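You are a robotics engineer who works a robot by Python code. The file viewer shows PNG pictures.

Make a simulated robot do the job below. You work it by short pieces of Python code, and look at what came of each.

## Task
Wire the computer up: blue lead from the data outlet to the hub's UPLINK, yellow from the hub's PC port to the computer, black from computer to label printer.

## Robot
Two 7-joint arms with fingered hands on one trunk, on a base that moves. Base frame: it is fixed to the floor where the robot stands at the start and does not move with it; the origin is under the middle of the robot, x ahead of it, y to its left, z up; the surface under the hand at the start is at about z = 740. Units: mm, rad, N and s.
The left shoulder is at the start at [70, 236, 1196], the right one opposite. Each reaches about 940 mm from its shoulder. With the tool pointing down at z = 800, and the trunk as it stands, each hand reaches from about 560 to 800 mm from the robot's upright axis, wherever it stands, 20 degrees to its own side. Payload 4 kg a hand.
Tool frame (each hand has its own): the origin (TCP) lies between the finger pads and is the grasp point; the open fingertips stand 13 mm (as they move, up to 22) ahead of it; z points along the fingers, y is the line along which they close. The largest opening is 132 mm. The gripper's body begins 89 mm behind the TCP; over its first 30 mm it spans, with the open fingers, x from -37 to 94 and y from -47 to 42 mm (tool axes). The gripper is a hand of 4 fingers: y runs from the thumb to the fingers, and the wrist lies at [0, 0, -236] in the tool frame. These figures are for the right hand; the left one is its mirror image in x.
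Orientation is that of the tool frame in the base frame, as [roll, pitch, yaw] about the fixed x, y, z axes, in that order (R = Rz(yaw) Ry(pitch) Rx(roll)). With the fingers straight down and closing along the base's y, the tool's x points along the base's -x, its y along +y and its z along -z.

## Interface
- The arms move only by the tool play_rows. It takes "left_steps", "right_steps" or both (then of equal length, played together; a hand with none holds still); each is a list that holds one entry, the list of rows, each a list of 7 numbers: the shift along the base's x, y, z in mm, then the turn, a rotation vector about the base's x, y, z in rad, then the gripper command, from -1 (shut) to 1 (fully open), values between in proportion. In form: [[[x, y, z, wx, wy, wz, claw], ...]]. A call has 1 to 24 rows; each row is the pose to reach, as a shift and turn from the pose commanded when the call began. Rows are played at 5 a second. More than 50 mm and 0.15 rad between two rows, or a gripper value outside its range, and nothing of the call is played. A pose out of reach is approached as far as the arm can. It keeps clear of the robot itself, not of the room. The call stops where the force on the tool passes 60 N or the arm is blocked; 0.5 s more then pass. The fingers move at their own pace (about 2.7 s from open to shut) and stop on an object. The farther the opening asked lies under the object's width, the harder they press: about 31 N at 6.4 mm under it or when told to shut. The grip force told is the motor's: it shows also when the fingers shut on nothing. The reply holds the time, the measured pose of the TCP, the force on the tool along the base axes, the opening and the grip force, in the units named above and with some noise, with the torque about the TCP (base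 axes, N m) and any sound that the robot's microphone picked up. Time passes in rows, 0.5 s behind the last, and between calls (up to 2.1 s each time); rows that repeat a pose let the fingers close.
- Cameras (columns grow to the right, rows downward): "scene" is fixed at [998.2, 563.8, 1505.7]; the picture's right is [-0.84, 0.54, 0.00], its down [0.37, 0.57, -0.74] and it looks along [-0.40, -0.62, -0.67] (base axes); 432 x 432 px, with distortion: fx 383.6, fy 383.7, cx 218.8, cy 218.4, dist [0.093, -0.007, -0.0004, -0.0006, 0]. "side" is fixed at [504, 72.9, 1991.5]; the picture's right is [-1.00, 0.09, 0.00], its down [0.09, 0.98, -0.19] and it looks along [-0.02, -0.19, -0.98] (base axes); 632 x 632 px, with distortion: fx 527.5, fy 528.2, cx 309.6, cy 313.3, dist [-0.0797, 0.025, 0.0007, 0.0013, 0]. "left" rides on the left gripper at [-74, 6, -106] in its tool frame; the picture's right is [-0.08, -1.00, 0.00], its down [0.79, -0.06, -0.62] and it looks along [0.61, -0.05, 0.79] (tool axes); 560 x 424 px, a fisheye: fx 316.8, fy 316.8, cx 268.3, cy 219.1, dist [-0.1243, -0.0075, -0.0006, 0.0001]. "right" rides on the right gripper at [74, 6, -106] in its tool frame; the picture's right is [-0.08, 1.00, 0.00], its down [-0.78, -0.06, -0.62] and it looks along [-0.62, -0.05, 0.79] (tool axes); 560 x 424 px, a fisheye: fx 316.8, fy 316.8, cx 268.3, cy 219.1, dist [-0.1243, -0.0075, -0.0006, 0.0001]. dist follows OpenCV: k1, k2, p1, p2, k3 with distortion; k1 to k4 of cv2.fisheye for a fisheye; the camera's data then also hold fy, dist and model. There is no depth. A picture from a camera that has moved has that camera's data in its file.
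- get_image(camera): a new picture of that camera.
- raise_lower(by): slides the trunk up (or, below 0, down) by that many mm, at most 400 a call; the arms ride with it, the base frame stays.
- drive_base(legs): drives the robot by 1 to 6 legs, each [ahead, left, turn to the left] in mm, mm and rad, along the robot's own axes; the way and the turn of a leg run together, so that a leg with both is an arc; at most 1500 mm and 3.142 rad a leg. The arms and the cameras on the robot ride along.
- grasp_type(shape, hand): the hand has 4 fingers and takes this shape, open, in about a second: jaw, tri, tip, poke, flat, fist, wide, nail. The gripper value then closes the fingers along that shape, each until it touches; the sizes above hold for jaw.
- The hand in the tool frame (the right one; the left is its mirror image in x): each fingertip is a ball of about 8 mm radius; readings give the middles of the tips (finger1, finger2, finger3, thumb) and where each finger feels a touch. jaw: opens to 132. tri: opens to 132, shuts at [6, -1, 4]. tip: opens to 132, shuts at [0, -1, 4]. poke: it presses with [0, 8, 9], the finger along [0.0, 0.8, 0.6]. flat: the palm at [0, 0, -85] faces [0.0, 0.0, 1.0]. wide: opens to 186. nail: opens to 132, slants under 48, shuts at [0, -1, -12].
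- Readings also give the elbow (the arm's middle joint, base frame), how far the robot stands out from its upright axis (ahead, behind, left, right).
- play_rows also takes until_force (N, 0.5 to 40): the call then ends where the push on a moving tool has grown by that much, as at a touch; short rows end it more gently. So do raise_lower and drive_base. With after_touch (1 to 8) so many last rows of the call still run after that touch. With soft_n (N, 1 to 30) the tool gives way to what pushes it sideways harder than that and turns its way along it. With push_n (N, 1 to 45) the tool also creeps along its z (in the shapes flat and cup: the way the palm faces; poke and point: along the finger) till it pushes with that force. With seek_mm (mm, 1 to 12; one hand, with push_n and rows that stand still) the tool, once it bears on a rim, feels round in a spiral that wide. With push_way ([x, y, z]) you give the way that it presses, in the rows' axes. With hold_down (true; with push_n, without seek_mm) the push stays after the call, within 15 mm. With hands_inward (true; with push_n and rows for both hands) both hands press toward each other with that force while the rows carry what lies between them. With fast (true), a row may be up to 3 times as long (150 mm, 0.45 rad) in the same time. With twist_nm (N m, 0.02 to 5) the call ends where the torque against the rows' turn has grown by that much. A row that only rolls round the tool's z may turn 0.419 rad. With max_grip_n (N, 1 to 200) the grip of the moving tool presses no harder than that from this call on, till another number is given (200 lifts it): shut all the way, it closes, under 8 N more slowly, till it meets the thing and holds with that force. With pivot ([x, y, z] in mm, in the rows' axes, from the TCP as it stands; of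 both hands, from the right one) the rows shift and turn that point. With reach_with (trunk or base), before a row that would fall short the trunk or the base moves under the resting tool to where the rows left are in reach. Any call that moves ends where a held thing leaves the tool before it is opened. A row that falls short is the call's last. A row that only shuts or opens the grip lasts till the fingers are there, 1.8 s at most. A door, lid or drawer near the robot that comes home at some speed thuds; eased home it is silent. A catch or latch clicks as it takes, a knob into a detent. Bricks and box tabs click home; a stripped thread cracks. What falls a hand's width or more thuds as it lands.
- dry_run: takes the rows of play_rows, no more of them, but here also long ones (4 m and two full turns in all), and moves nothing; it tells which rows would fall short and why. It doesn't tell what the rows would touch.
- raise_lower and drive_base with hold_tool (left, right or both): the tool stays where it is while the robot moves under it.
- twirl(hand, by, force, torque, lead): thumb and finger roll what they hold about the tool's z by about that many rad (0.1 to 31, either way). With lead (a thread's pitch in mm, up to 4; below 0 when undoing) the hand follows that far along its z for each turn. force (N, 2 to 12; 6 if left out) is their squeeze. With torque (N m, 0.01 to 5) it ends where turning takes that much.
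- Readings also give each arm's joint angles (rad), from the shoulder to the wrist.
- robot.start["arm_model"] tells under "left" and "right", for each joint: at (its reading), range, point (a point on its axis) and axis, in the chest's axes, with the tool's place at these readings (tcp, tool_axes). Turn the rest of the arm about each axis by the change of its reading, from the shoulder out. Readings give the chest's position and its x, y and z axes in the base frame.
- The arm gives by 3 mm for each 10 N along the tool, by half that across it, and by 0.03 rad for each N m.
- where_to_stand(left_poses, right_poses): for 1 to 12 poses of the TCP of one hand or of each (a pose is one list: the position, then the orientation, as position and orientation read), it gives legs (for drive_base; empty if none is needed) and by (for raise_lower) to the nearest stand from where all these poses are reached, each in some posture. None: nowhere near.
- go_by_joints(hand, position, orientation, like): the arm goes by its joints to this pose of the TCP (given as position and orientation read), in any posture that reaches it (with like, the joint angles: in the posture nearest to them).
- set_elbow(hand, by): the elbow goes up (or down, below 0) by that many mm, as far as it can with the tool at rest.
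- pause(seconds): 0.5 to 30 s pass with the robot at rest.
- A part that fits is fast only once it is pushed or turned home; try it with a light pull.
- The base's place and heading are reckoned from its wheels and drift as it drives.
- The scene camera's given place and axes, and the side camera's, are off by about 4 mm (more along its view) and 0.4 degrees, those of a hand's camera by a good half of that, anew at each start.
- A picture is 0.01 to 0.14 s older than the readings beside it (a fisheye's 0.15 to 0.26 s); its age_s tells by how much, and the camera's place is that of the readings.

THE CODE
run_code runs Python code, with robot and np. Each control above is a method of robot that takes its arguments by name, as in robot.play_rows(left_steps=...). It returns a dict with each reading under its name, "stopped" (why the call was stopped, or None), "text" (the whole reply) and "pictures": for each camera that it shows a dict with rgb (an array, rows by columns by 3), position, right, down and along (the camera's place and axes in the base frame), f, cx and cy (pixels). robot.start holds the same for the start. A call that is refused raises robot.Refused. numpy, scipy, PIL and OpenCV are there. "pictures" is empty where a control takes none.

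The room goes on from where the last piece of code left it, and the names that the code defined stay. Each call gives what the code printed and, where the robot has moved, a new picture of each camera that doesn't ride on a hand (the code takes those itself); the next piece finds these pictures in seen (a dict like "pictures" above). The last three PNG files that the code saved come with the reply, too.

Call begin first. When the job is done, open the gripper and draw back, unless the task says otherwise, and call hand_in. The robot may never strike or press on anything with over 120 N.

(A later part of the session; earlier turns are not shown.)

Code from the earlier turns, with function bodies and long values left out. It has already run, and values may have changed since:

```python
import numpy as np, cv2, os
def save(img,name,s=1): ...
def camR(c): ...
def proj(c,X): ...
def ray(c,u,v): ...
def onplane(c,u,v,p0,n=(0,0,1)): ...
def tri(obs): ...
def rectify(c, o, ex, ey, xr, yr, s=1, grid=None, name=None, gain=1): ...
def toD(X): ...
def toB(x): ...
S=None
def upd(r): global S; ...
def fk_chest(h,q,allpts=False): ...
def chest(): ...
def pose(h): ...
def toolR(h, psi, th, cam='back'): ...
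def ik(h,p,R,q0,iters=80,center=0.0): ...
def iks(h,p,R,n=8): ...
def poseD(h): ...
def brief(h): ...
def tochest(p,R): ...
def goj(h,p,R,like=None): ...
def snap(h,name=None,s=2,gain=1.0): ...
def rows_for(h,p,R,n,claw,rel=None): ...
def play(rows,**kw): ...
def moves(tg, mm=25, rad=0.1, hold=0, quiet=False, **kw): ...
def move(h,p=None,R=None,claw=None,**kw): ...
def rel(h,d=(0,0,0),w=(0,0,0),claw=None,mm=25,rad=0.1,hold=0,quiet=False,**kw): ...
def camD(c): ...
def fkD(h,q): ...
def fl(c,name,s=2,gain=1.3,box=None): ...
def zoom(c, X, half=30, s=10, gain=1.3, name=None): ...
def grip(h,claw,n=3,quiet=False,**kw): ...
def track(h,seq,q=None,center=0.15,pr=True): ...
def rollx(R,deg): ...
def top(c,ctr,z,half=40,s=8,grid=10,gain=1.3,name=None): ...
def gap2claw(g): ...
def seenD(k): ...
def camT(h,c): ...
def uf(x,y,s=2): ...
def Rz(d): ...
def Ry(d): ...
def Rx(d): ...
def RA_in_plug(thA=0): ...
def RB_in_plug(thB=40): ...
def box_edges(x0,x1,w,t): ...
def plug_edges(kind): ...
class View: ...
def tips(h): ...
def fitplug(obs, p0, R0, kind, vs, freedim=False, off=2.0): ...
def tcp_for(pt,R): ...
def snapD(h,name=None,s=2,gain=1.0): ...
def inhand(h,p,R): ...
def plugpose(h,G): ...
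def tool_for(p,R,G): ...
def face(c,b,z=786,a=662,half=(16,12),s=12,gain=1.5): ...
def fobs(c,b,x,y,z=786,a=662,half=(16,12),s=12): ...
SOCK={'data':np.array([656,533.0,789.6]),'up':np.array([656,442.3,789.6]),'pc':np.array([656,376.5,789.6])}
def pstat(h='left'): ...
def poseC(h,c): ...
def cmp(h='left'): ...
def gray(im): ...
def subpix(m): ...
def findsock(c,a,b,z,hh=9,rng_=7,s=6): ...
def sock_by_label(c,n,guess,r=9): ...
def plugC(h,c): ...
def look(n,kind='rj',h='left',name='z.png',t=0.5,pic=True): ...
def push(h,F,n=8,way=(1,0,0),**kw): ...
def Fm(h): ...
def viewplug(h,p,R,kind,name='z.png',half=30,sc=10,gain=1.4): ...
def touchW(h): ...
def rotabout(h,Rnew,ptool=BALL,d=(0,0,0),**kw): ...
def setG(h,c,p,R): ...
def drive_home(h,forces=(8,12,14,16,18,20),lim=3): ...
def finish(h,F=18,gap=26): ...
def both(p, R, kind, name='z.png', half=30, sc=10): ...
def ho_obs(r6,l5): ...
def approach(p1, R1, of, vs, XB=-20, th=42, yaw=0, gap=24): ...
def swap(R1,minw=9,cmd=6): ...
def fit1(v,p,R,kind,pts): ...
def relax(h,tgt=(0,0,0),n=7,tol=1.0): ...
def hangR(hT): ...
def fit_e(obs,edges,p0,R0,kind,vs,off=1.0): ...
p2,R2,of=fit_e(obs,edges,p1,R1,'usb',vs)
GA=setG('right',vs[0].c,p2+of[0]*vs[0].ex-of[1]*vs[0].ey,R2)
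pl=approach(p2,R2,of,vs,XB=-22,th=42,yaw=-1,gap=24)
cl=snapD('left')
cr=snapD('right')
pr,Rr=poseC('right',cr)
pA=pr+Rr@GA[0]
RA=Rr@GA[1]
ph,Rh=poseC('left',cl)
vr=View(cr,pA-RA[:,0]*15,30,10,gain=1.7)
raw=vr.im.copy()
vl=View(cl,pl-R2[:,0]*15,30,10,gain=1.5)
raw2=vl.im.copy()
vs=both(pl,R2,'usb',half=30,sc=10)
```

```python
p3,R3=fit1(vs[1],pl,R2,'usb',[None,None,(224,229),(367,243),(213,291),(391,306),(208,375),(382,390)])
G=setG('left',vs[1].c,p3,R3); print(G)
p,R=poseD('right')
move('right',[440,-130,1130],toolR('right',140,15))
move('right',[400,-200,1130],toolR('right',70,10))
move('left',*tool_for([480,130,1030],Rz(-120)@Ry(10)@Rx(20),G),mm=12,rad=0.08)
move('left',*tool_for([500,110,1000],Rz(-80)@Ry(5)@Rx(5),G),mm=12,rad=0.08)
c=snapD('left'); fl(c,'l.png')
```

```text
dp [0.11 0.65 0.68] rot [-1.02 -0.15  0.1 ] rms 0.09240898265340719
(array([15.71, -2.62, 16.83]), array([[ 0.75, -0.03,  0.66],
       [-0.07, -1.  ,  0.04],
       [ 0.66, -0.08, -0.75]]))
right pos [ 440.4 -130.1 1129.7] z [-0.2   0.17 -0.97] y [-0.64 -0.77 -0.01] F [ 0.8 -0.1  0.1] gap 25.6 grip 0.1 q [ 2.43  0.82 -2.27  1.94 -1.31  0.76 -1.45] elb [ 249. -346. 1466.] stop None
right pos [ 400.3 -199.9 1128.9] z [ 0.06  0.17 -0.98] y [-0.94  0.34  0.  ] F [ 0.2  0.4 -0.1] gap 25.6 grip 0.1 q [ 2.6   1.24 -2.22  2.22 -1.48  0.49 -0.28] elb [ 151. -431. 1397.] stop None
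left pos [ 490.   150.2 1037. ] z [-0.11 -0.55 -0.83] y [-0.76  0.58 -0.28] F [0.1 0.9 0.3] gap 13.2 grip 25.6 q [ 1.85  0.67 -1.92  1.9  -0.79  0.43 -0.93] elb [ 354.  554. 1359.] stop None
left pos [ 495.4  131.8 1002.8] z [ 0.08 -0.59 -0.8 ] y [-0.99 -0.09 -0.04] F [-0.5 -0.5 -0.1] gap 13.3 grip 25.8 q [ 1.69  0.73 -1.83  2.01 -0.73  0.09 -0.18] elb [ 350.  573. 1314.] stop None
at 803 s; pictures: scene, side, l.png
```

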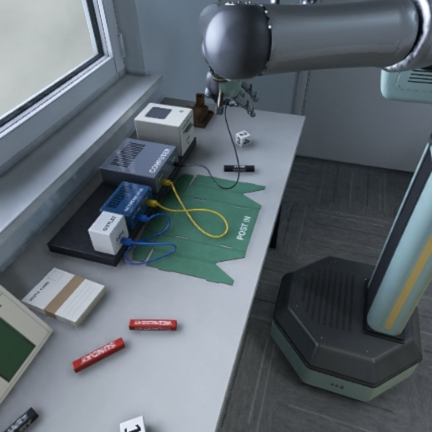

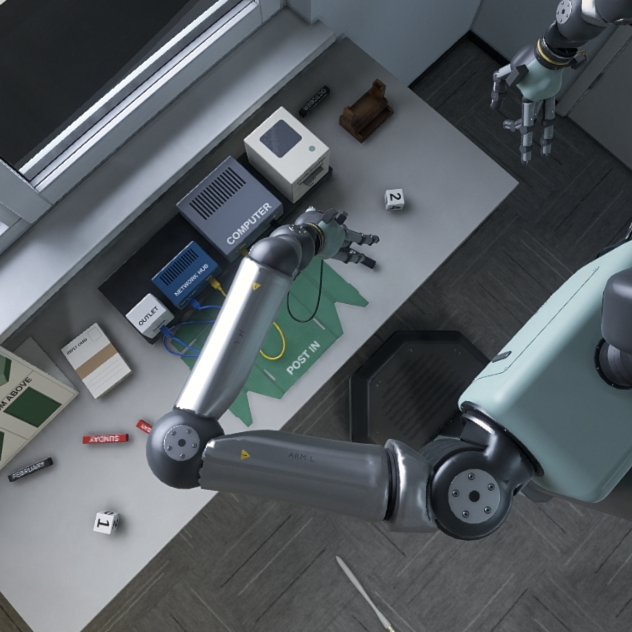

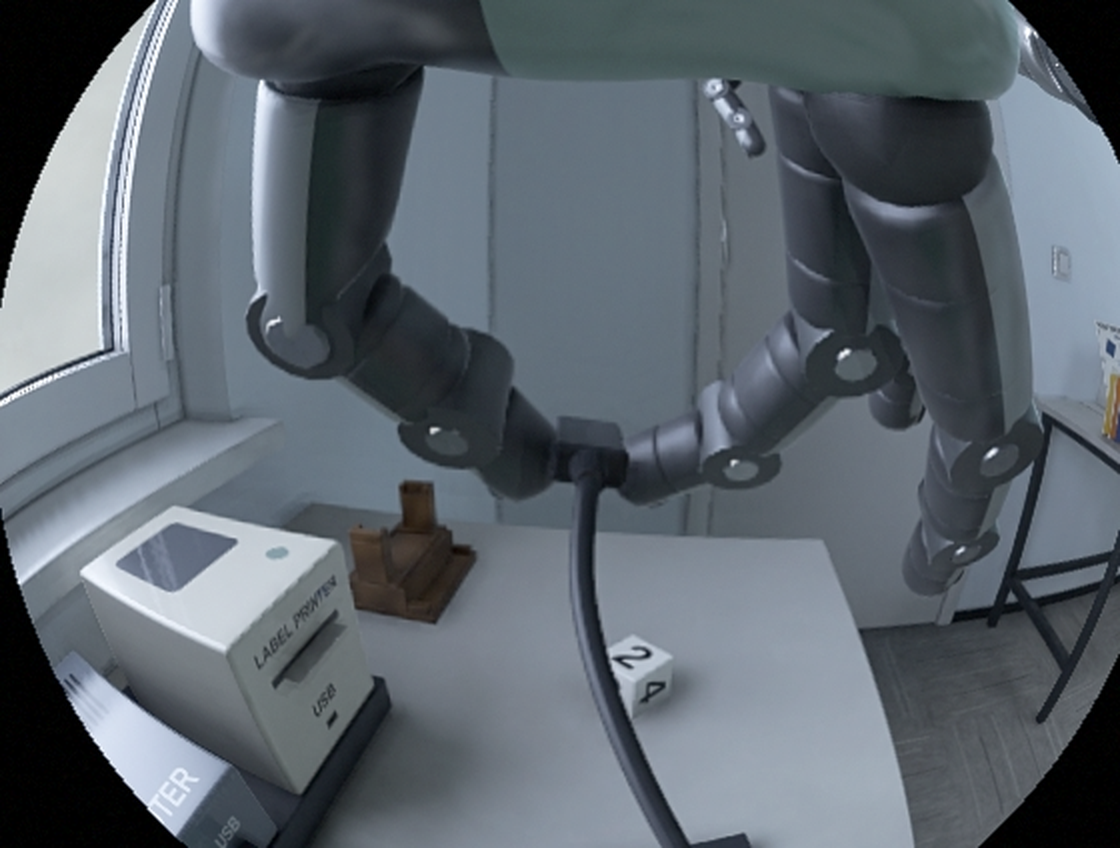

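```python
move('left',*tool_for([540,95,980],Rz(-40),G),mm=12,rad=0.08)
move('left',*tool_for([600,65,940],Rz(0),G),mm=12,rad=0.08,hold=2)
c=snapD('left'); fl(c,'l.png')
print(tips('left'), SOCK)
```

```text
left pos [520.8 110.6 982.4] z [ 0.46 -0.48 -0.75] y [-0.69 -0.72  0.04] F [-0.7 -0.4  0.5] gap 13.4 grip 25.9 q [ 1.61  0.63 -1.83  2.14 -0.73 -0.52  0.55] elb [ 367.  542. 1289.] stop None
left pos [576.6  64.7 942.4] z [ 0.66 -0.08 -0.74] y [-0.08 -1.    0.04] F [0.3 0.2 0.9] gap 13.4 grip 25.7 q [ 1.53  0.08 -1.81  1.73 -1.3  -0.81  1.56] elb [ 418.  361. 1266.] stop None
[[555.9  -12.83 926.86]
 [578.86  51.39 939.36]
 [590.42 -12.77 957.61]
 [578.92  78.55 941.4 ]] {'data': array([659. , 533. , 789.3]), 'up': array([659. , 441.5, 789.3]), 'pc': array([659. , 373.4, 788.7]), 'lan': array([659. , 272.4, 789. ]), 'usb': array([659. , 172.2, 789.2]), 'prn': array([659. ,  36.9, 789.2])}
at 809 s; pictures: scene, side, l.png
```

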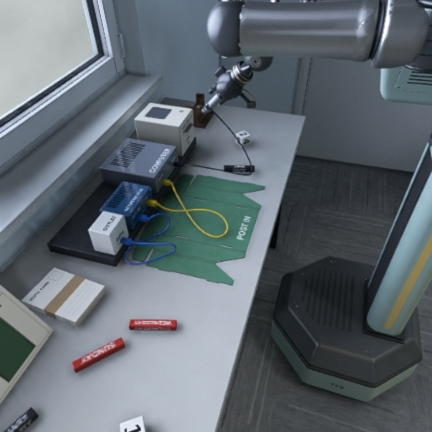

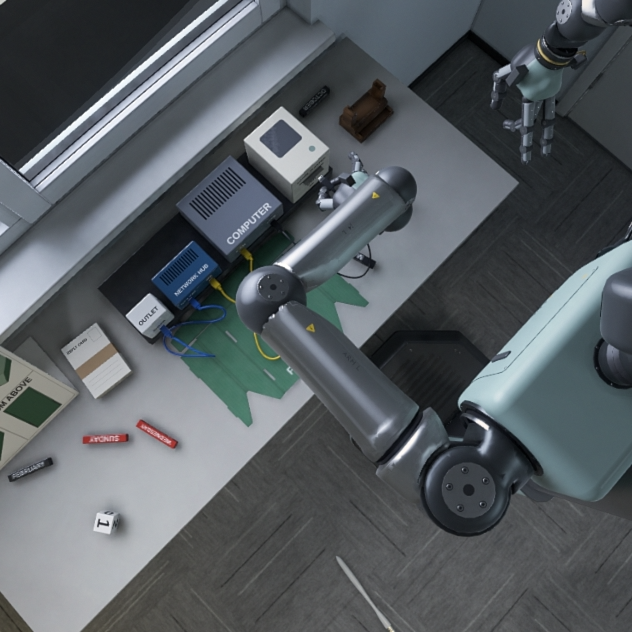

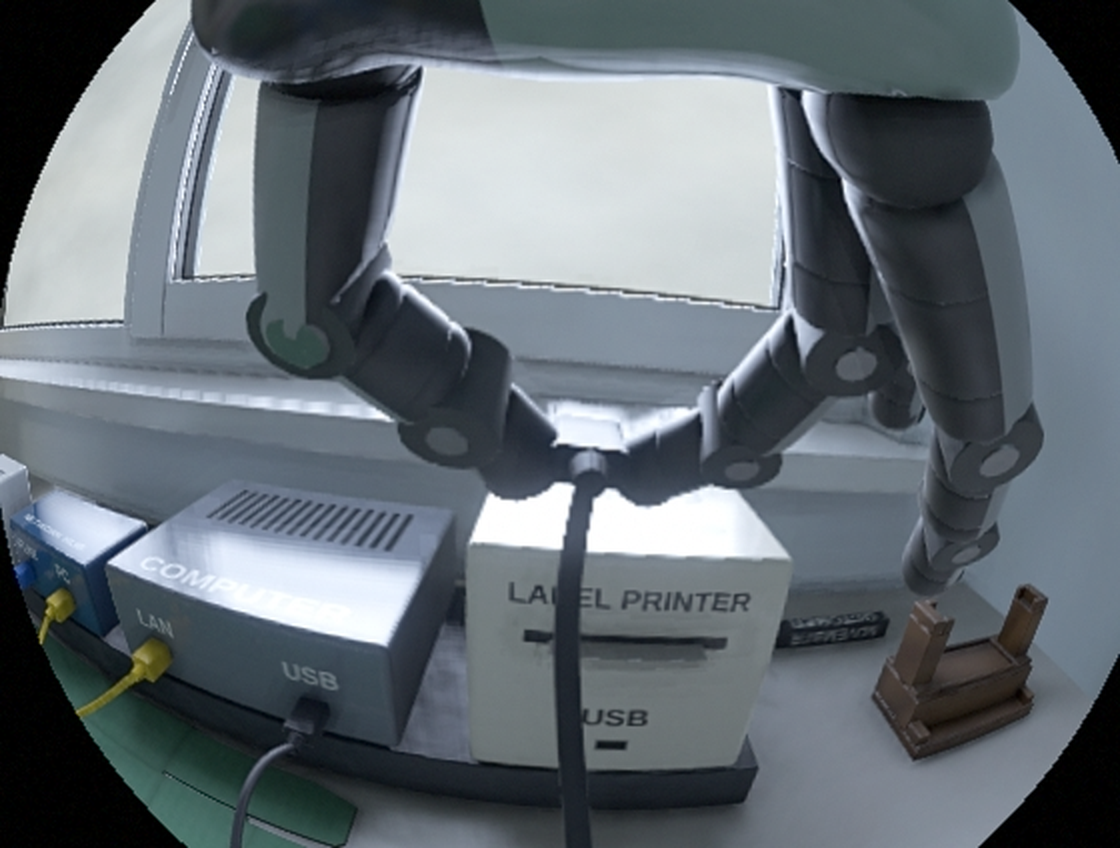

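```python
c2=snapD('right'); fl(c2,'r0.png')
move('left',*tool_for([603,45,860],Rz(0),G),mm=10,rad=0.08,hold=1,until_force=6)
move('left',*tool_for([608,38,800],Rz(0),G),mm=8,rad=0.08,hold=2,until_force=6)
c2=snapD('right'); fl(c2,'r.png')
c=snapD('left'); fl(c,'l.png')
```

```text
left pos [581.   41.2 862. ] z [ 0.66 -0.08 -0.75] y [-0.07 -1.    0.04] F [ 0.7 -0.7  0.7] gap 13.4 grip 25.8 q [ 1.42  0.02 -1.93  1.56 -1.06 -0.86  1.41] elb [ 411.  338. 1220.] stop None
left pos [584.8  40.6 801.7] z [ 0.66 -0.08 -0.75] y [-0.07 -1.    0.04] F [-0.3  0.3 -0.1] gap 13.4 grip 26.1 q [ 1.35 -0.03 -2.05  1.44 -0.86 -0.86  1.31] elb [ 402.  322. 1193.] stop None
at 816 s; pictures: scene, side, r0.png, r.png, l.png
```

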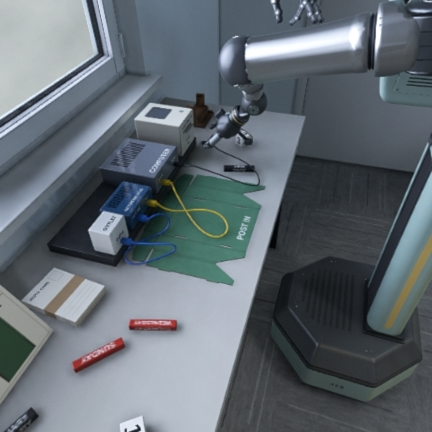

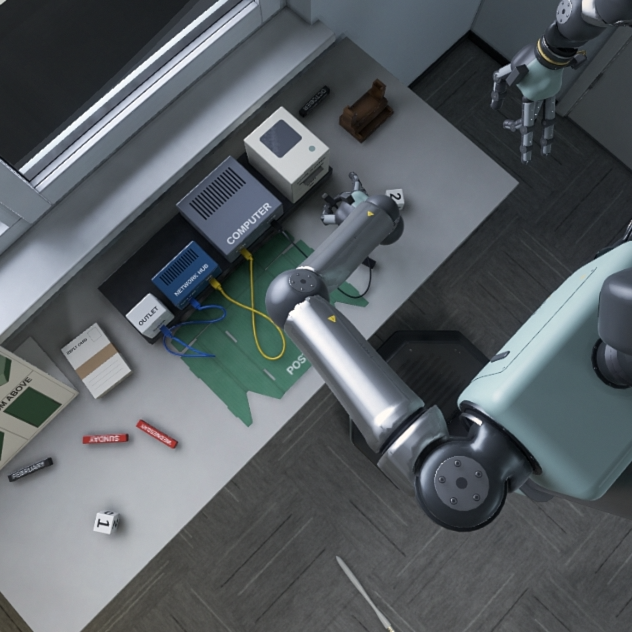

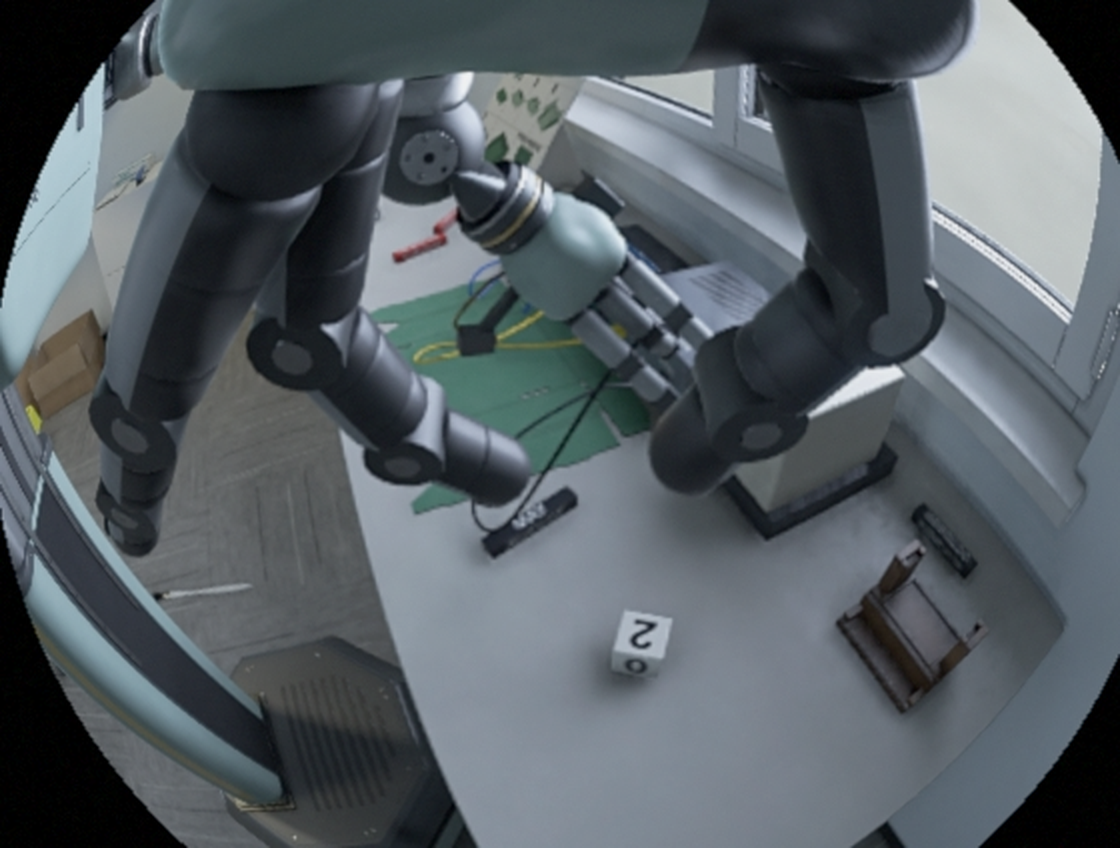

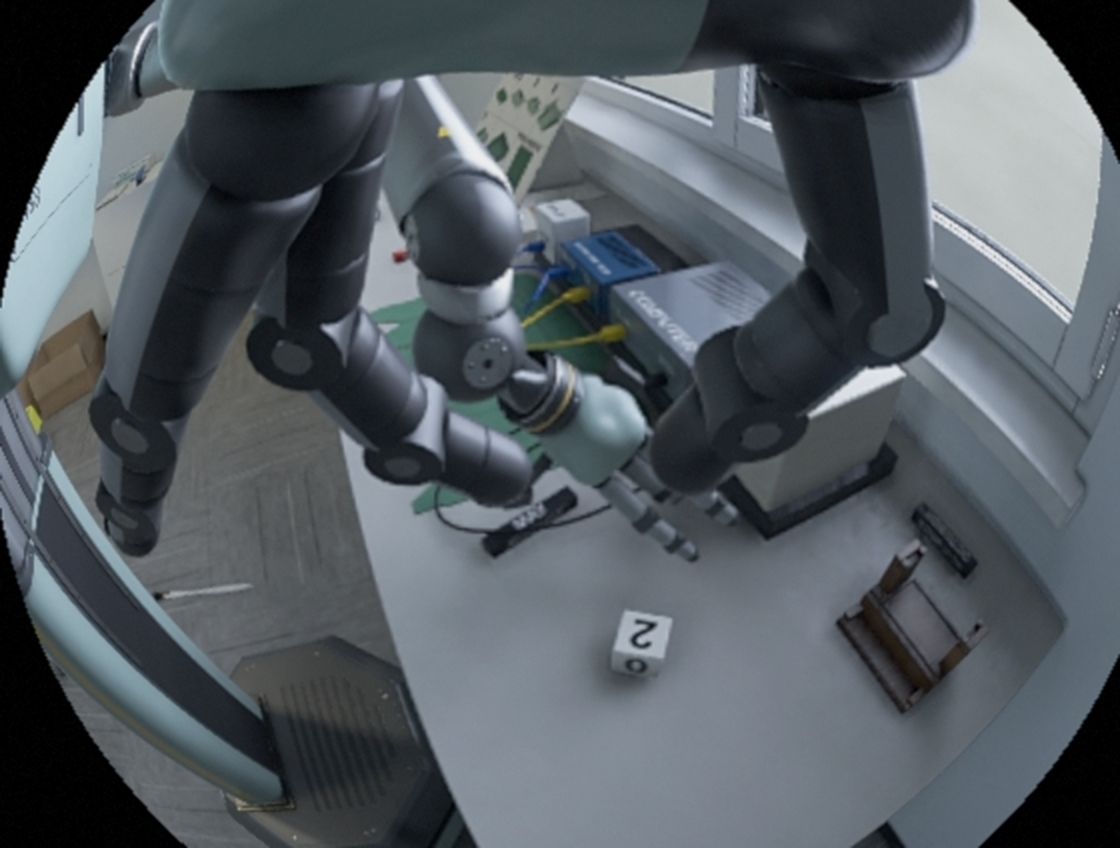

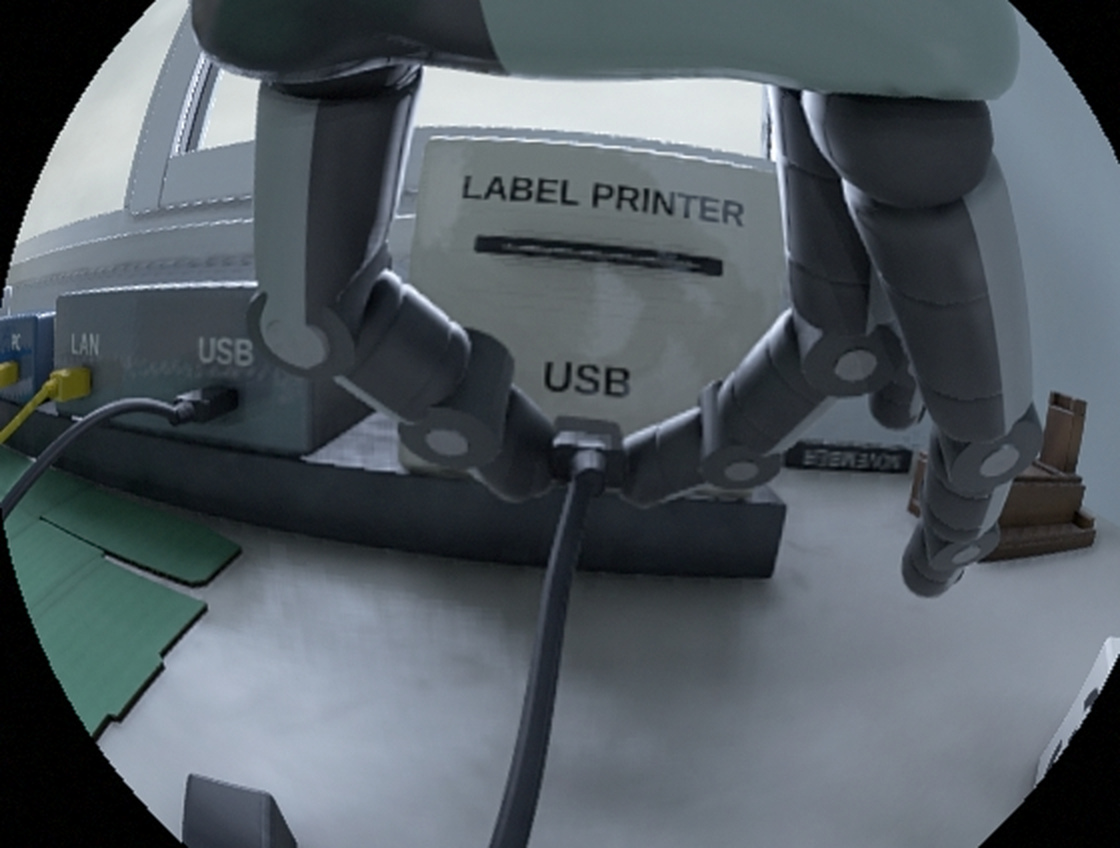

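```python
move('left',*tool_for([622,37,781],Rz(0),G),mm=5,rad=0.08,hold=3,until_force=4)
d=look('prn','usb')
```

```text
left pos [599.1  35.6 784.2] z [ 0.67 -0.08 -0.74] y [-0.07 -1.    0.04] F [-0.2 -0.2 -1.1] gap 13.4 grip 25.5 q [ 1.33 -0.06 -2.08  1.34 -0.78 -0.83  1.25] elb [ 400.  314. 1183.] stop None
plug [622.   35.8 782.1] [ 0.  -0.2 -0.1] sock [659.   38.2 789.3] 0.89 sock-nose [27.   2.3  7.1] F [-0.1 -0.1 -0.2]
at 818 s; pictures: scene, side, z.png
```

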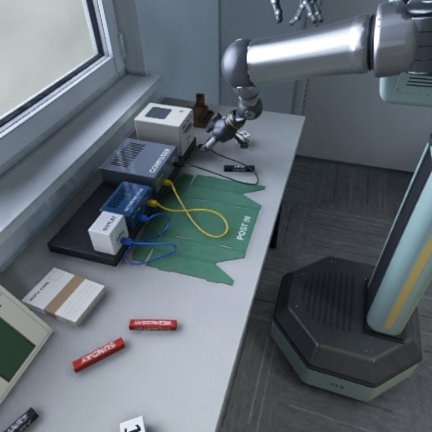

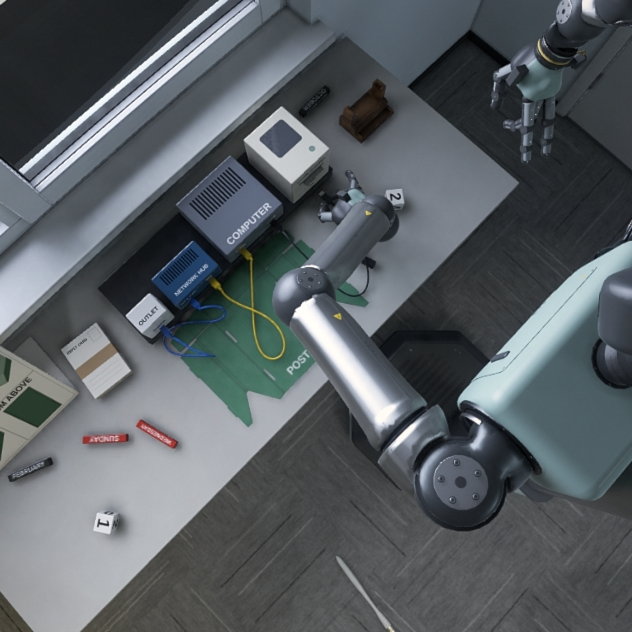

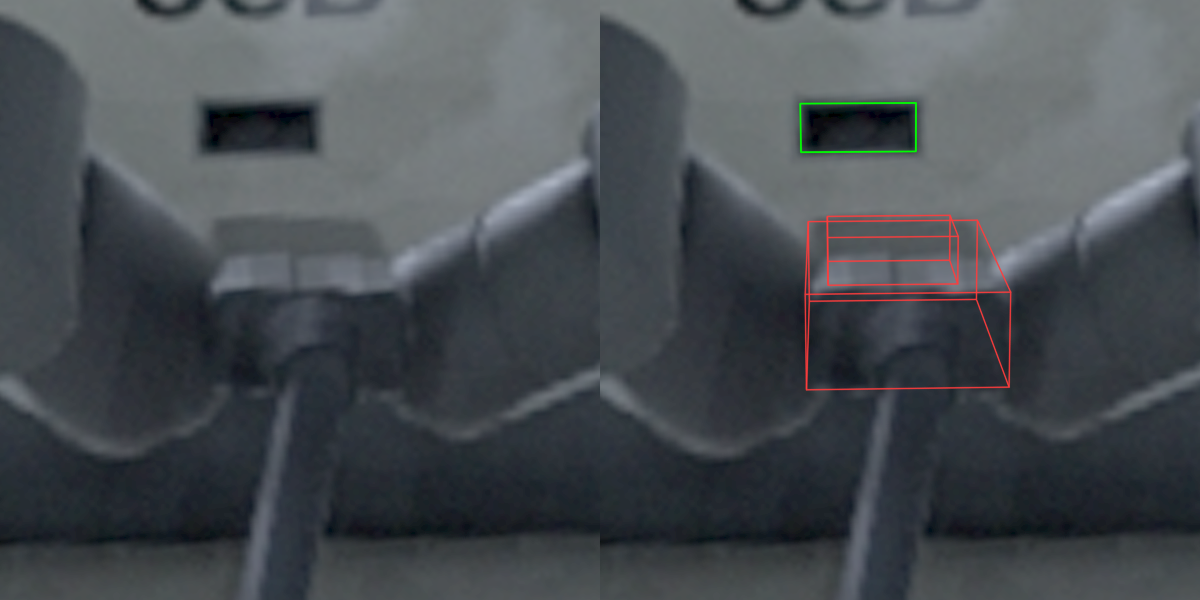

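```python
G=(G[0]+G[1]@np.array([0,-0.3,0.1]),G[1])
rel('left',d-np.array([7,-0.3,0]),mm=4,hold=2,until_force=4)
d=look('prn','usb',pic=False)
rel('left',[0,d[1],d[2]],hold=2,quiet=True)
d=look('prn','usb')
```

```text
left pos [620.1  37.6 790.4] z [ 0.67 -0.08 -0.74] y [-0.07 -1.    0.04] F [-0.1  0.3  0.1] gap 13.4 grip 25.9 q [ 1.34 -0.05 -2.08  1.3  -0.75 -0.78  1.2 ] elb [ 402.  318. 1189.] stop None
plug [643.6  37.5 788.9] [ 0.1 -0.2 -0. ] sock [659.   37.5 789.5] 0.74 sock-nose [5.4 0.  0.5] F [0.2 0.2 0. ]
plug [641.2  38.3 790.1] [ 0.  -0.2 -0.1] sock [659.   38.4 789.5] 0.74 sock-nose [ 7.8  0.2 -0.7] F [-0.2 -0.1  0.2]
at 822 s; pictures: scene, side, z.png
```

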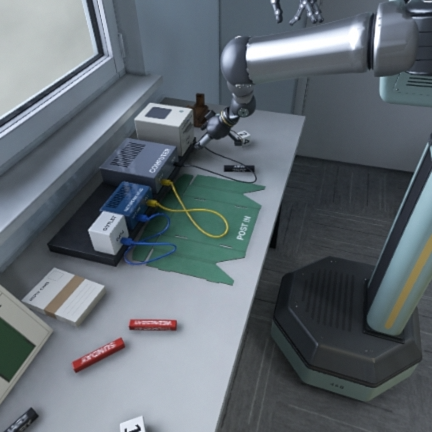

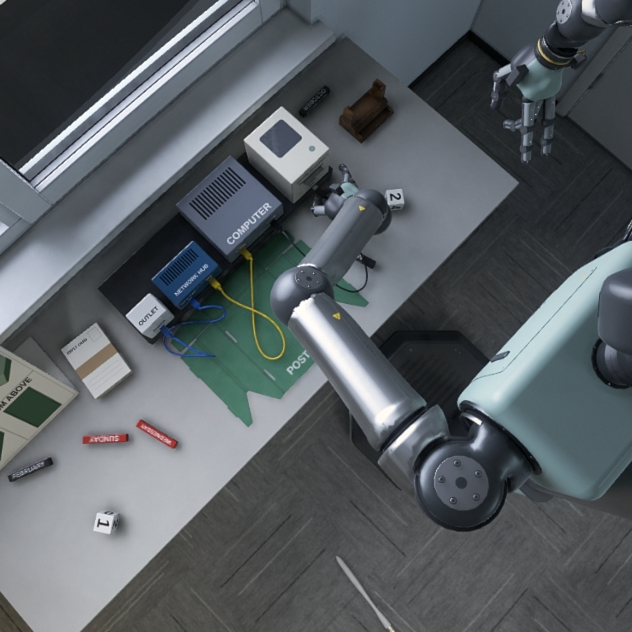

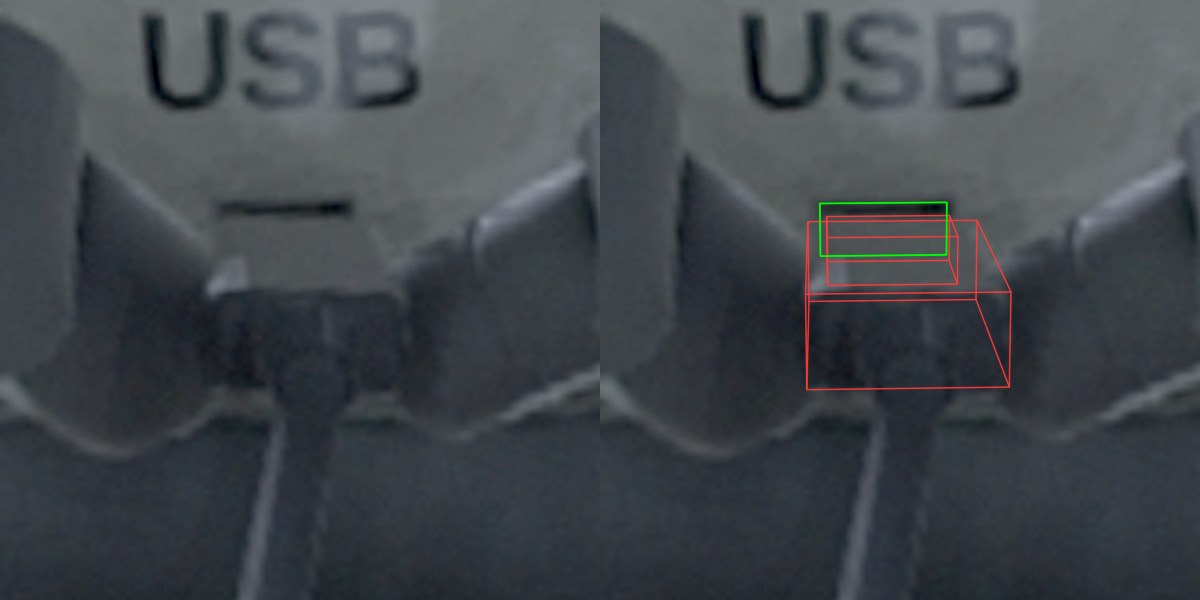

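```python
rel('left',[0,0,-0.3],hold=1,quiet=True)
r=rel('left',[14,0,0],mm=1.5,until_force=4)
pstat('left')
d=look('prn','usb')
```

```text
left pos [630.4  37.2 789.2] z [ 0.67 -0.08 -0.74] y [-0.07 -1.    0.04] F [-1.1 -0.2 -0.3] gap 13.6 grip 26.2 q [ 1.34 -0.07 -2.09  1.25 -0.73 -0.75  1.19] elb [ 401.  312. 1191.] stop stopped in row 10 (left hand): the force on the tool changed by as much as was asked; the commanded pose now lies on the row's line, as far along as the tool got
plug [653.4  37.8 787.2] [ 0.1 -0.3  0.1] F [-1.1 -0.2 -0.3] T [-0.02 -0.01 -0.02] gap 13.6 26.2 [None, [-0.1, 7.9, 4.7], None, [0.3, -7.8, 3.1]] {} stopped in row 10 (left hand): the force on the tool changed by as much as was asked; the commanded pose now lies on the row's line, as far along as the tool got
plug [653.   37.8 788.6] [ 0.1 -0.2 -0.1] sock [659.   38.5 788.8] 0.65 sock-nose [-4.   0.7  0.1] F [-1.5  0.3 -0.4]
at 826 s; pictures: scene, side, z.png
```

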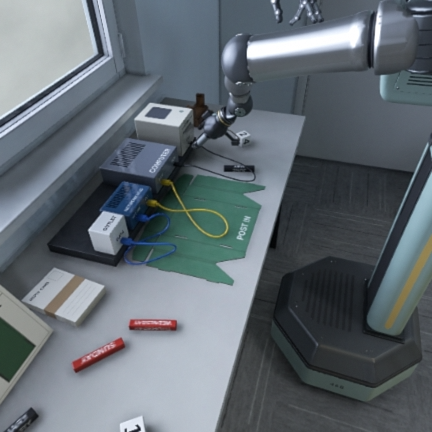

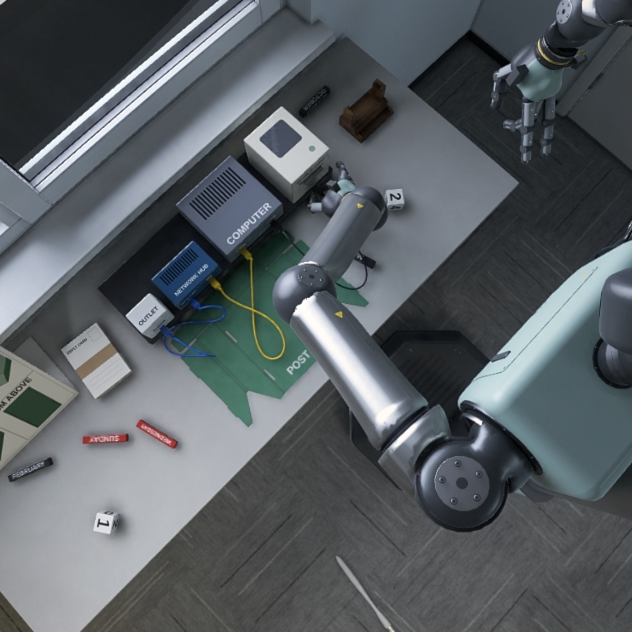

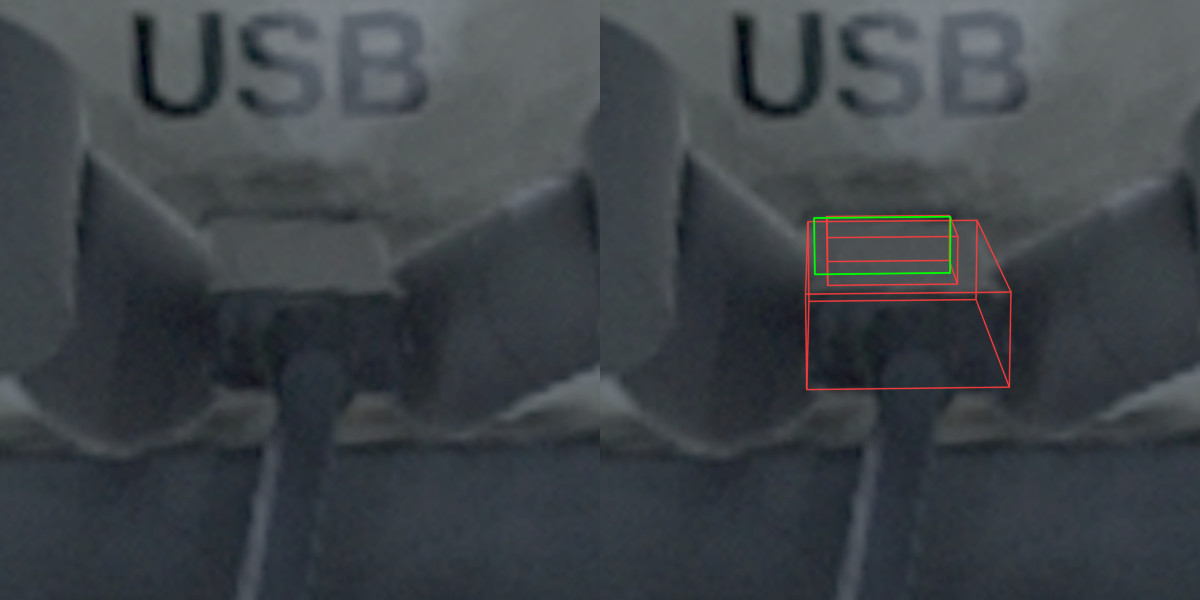

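```python
print(drive_home('left',(7,10,12,14,16,18)))
d=look('prn','usb',t=0)
```

```text
plug [653.3  37.9 788.5] [ 0.1 -0.1 -0. ] F [-5.1  0.8  0.3] T [ 0.01 -0.02  0.03] gap 13.6 26.6 [None, [0.2, 8.0, 4.1], None, [0.3, -7.6, 3.5]] {} None
plug [654.1  37.6 789.2] [-0.1  0.  -0.2] F [-8.4  1.3 -0. ] T [-0.03  0.03  0.  ] gap 13.6 26.4 [None, [-0.2, 7.5, 3.5], None, [-0.1, -8.1, 2.9]] {} None
plug [656.3  38.1 788.8] [ 0.1  0.2 -0.2] F [-11.1   1.7   0.1] T [-0.03 -0.   -0.01] gap 13.7 26.9 [None, [-0.1, 8.2, 4.5], None, [0.5, -7.5, 3.0]] {} None
plug [656.8  37.9 788.6] [ 0.   0.3 -0.3] F [-13.2   2.    0.2] T [-0.02  0.04  0.02] gap 13.7 26.8 [None, [0.1, 8.0, 3.7], None, [-0.1, -8.1, 3.1]] {} None
plug [660.2  37.6 788.6] [ 0.   0.3 -0.3] F [-12.9   1.4  -0.2] T [-0.03  0.04  0.01] gap 13.7 27.0 [None, [-0.6, 7.8, 4.4], None, [0.1, -8.0, 2.7]] {'heard': 'snap'} None
True
plug [661.2  37.9 790.6] [ 0.   0.3 -0.3] sock [659.   38.5 791.1] 0.58 sock-nose [-12.2   0.7   0.5] F [-12.9   1.4  -0.2]
at 833 s; pictures: scene, side, z.png
```

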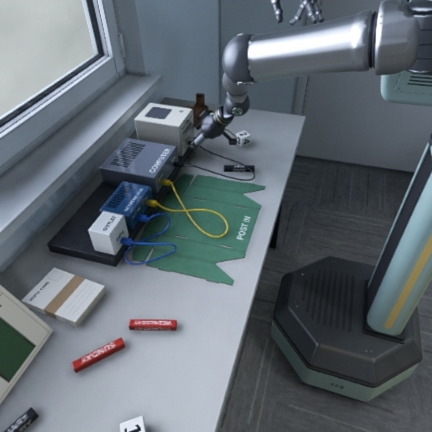

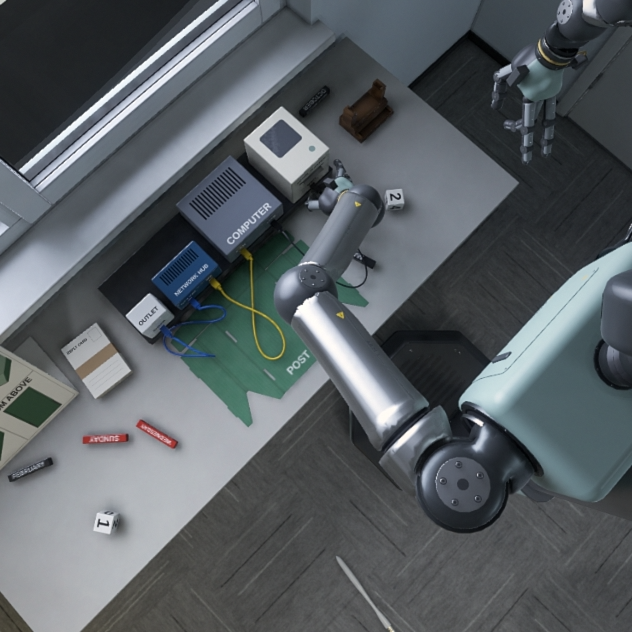

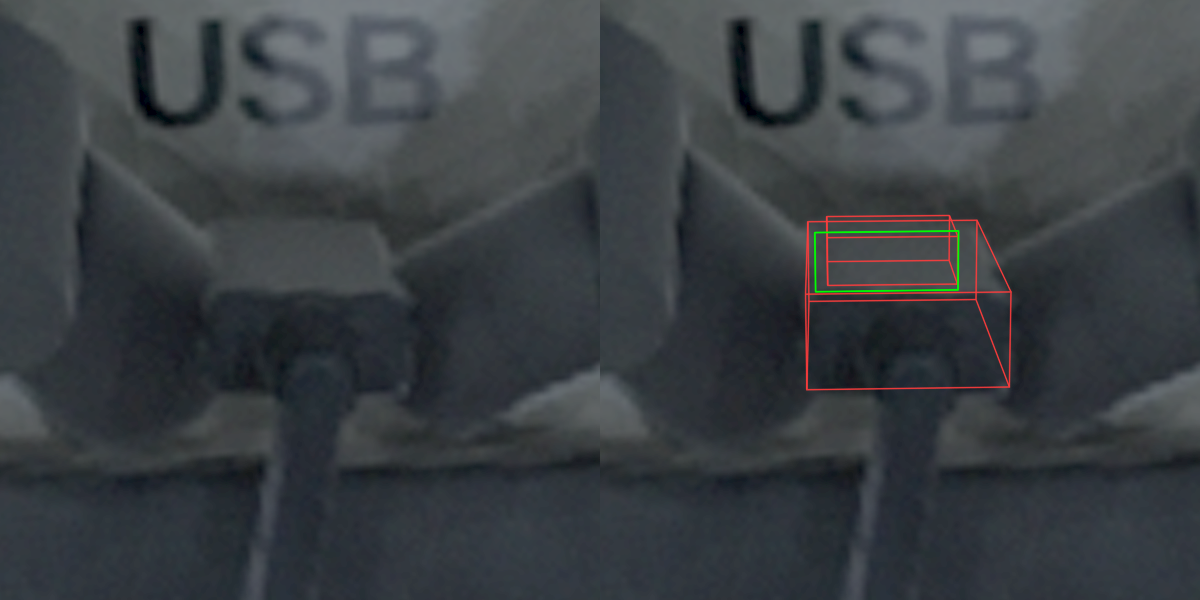

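```python
h='left'
push(h,18,n=5)
relax(h); relax(h,(3,0,0),n=5); relax(h,n=4)
grip(h,gap2claw(28),n=4,quiet=True)
rel(h,[-10,0,20],mm=6,quiet=True,until_force=4); rel(h,[-45,0,45],mm=12,hold=2,until_force=4)
c=snapD('left'); fl(c,'l.png')
```

```text
plug [661.5  38.1 788.5] [ 0.   0.3 -0.5] F [-16.5   3.    0.3] T [-0.01  0.05 -0.01] gap 13.7 27.1 [None, [0.0, 7.9, 3.4], None, [0.0, -8.0, 3.6]] {} None
plug [660.3  38.  789.5] [-0.1 -0.  -0.2] F [-2.4 -0.8  0.6] T [-0.02  0.03  0.  ] gap 13.6 27.4 [None, [0.2, 7.6, 4.1], None, [0.2, -6.9, 3.5]] {} None
plug [659.4  38.5 787.9] [-0.1 -0.1 -0.1] F [ 3.2 -1.7  0. ] T [-0.02  0.01 -0.03] gap 13.2 26.5 [None, [0.2, 8.6, 3.9], None, [0.0, -7.8, 2.6]] {} None
plug [659.4  38.3 788.3] [-0.  -0.1  0.1] F [ 1.9  0.9 -0.5] T [-0.01  0.02  0.02] gap 13.1 25.8 [None, [0.5, 8.1, 4.0], None, [-0.5, -8.0, 4.1]] {} None
left pos [581.7  36.7 856.4] z [ 0.66 -0.08 -0.74] y [-0.07 -1.    0.04] F [-0.6  0.8 -0.1] gap 28.5 grip 0.0 q [ 1.4  -0.   -1.93  1.54 -1.05 -0.88  1.4 ] elb [ 409.  332. 1211.] stop None
at 855 s; pictures: scene, side, l.png
```

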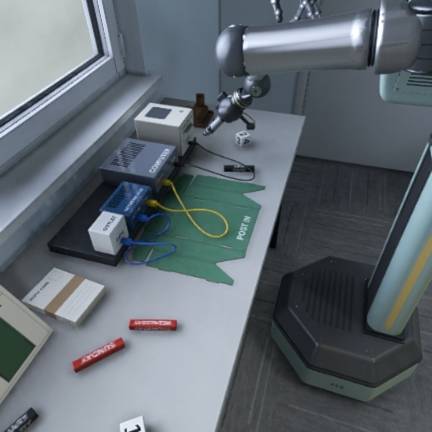

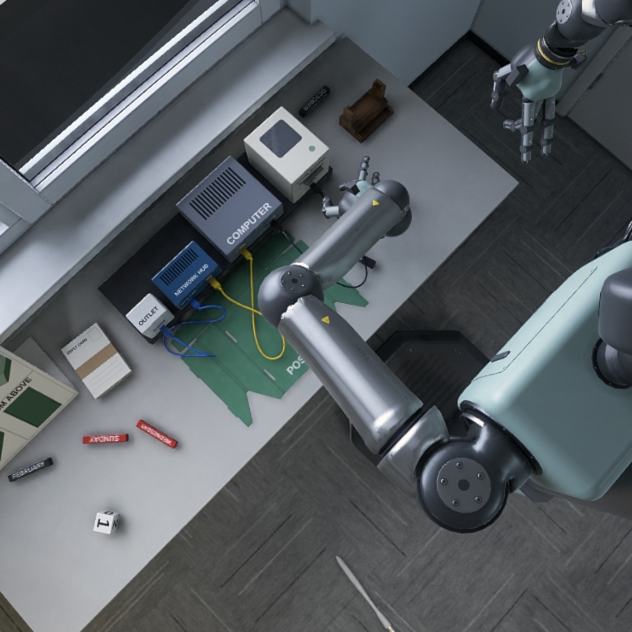

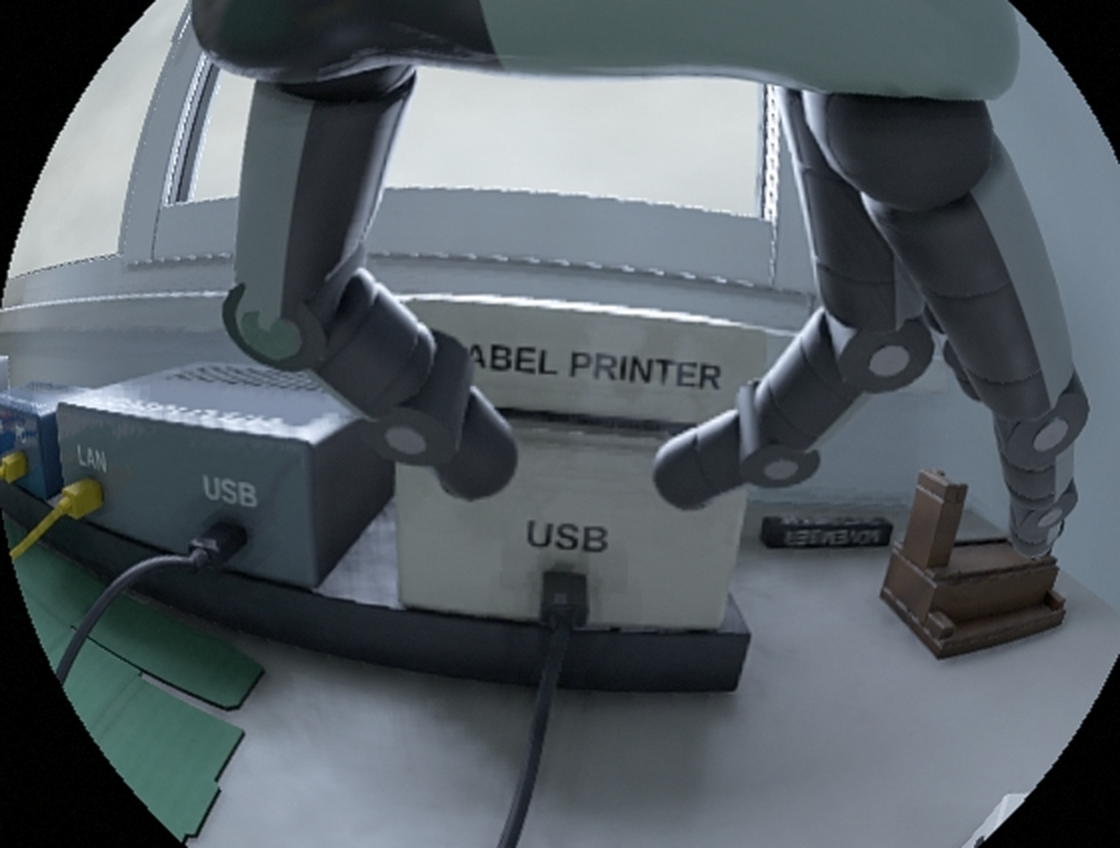

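```python
Rv=RB_in_plug(25)
move('left',[560,110,930],Rv,hold=2)
c=snapD('left'); cA=c; fl(c,'l0.png')
move('left',[560,320,930],Rv,hold=2)
c=snapD('left'); cB=c; fl(c,'l1.png')
move('left',[560,480,930],Rv,hold=2)
c=snapD('left'); cC=c; fl(c,'l2.png')
```

```text
left pos [558.3 110.  932.8] z [ 0.42 -0.08 -0.9 ] y [-0.03 -1.    0.07] F [-0.7  0.1  0.3] gap 28.5 grip 0.0 q [ 1.58  0.23 -1.78  1.75 -1.26 -0.46  1.48] elb [ 414.  409. 1282.] stop None
left pos [562.2 322.9 927.2] z [ 0.42 -0.08 -0.9 ] y [-0.03 -1.    0.07] F [-0.3  0.6  0.1] gap 28.5 grip 0.1 q [ 1.59  0.85 -1.84  2.01 -1.06 -0.46  1.06] elb [ 320.  601. 1287.] stop None
left pos [559.5 477.6 929.7] z [ 0.42 -0.08 -0.9 ] y [-0.03 -1.    0.07] F [ 0.6 -0.5 -0.5] gap 28.5 grip 0.1 q [ 1.57  1.24 -1.83  1.95 -0.92 -0.31  0.61] elb [ 216.  683. 1284.] stop None
at 863 s; pictures: scene, side, l0.png, l1.png, l2.png
```

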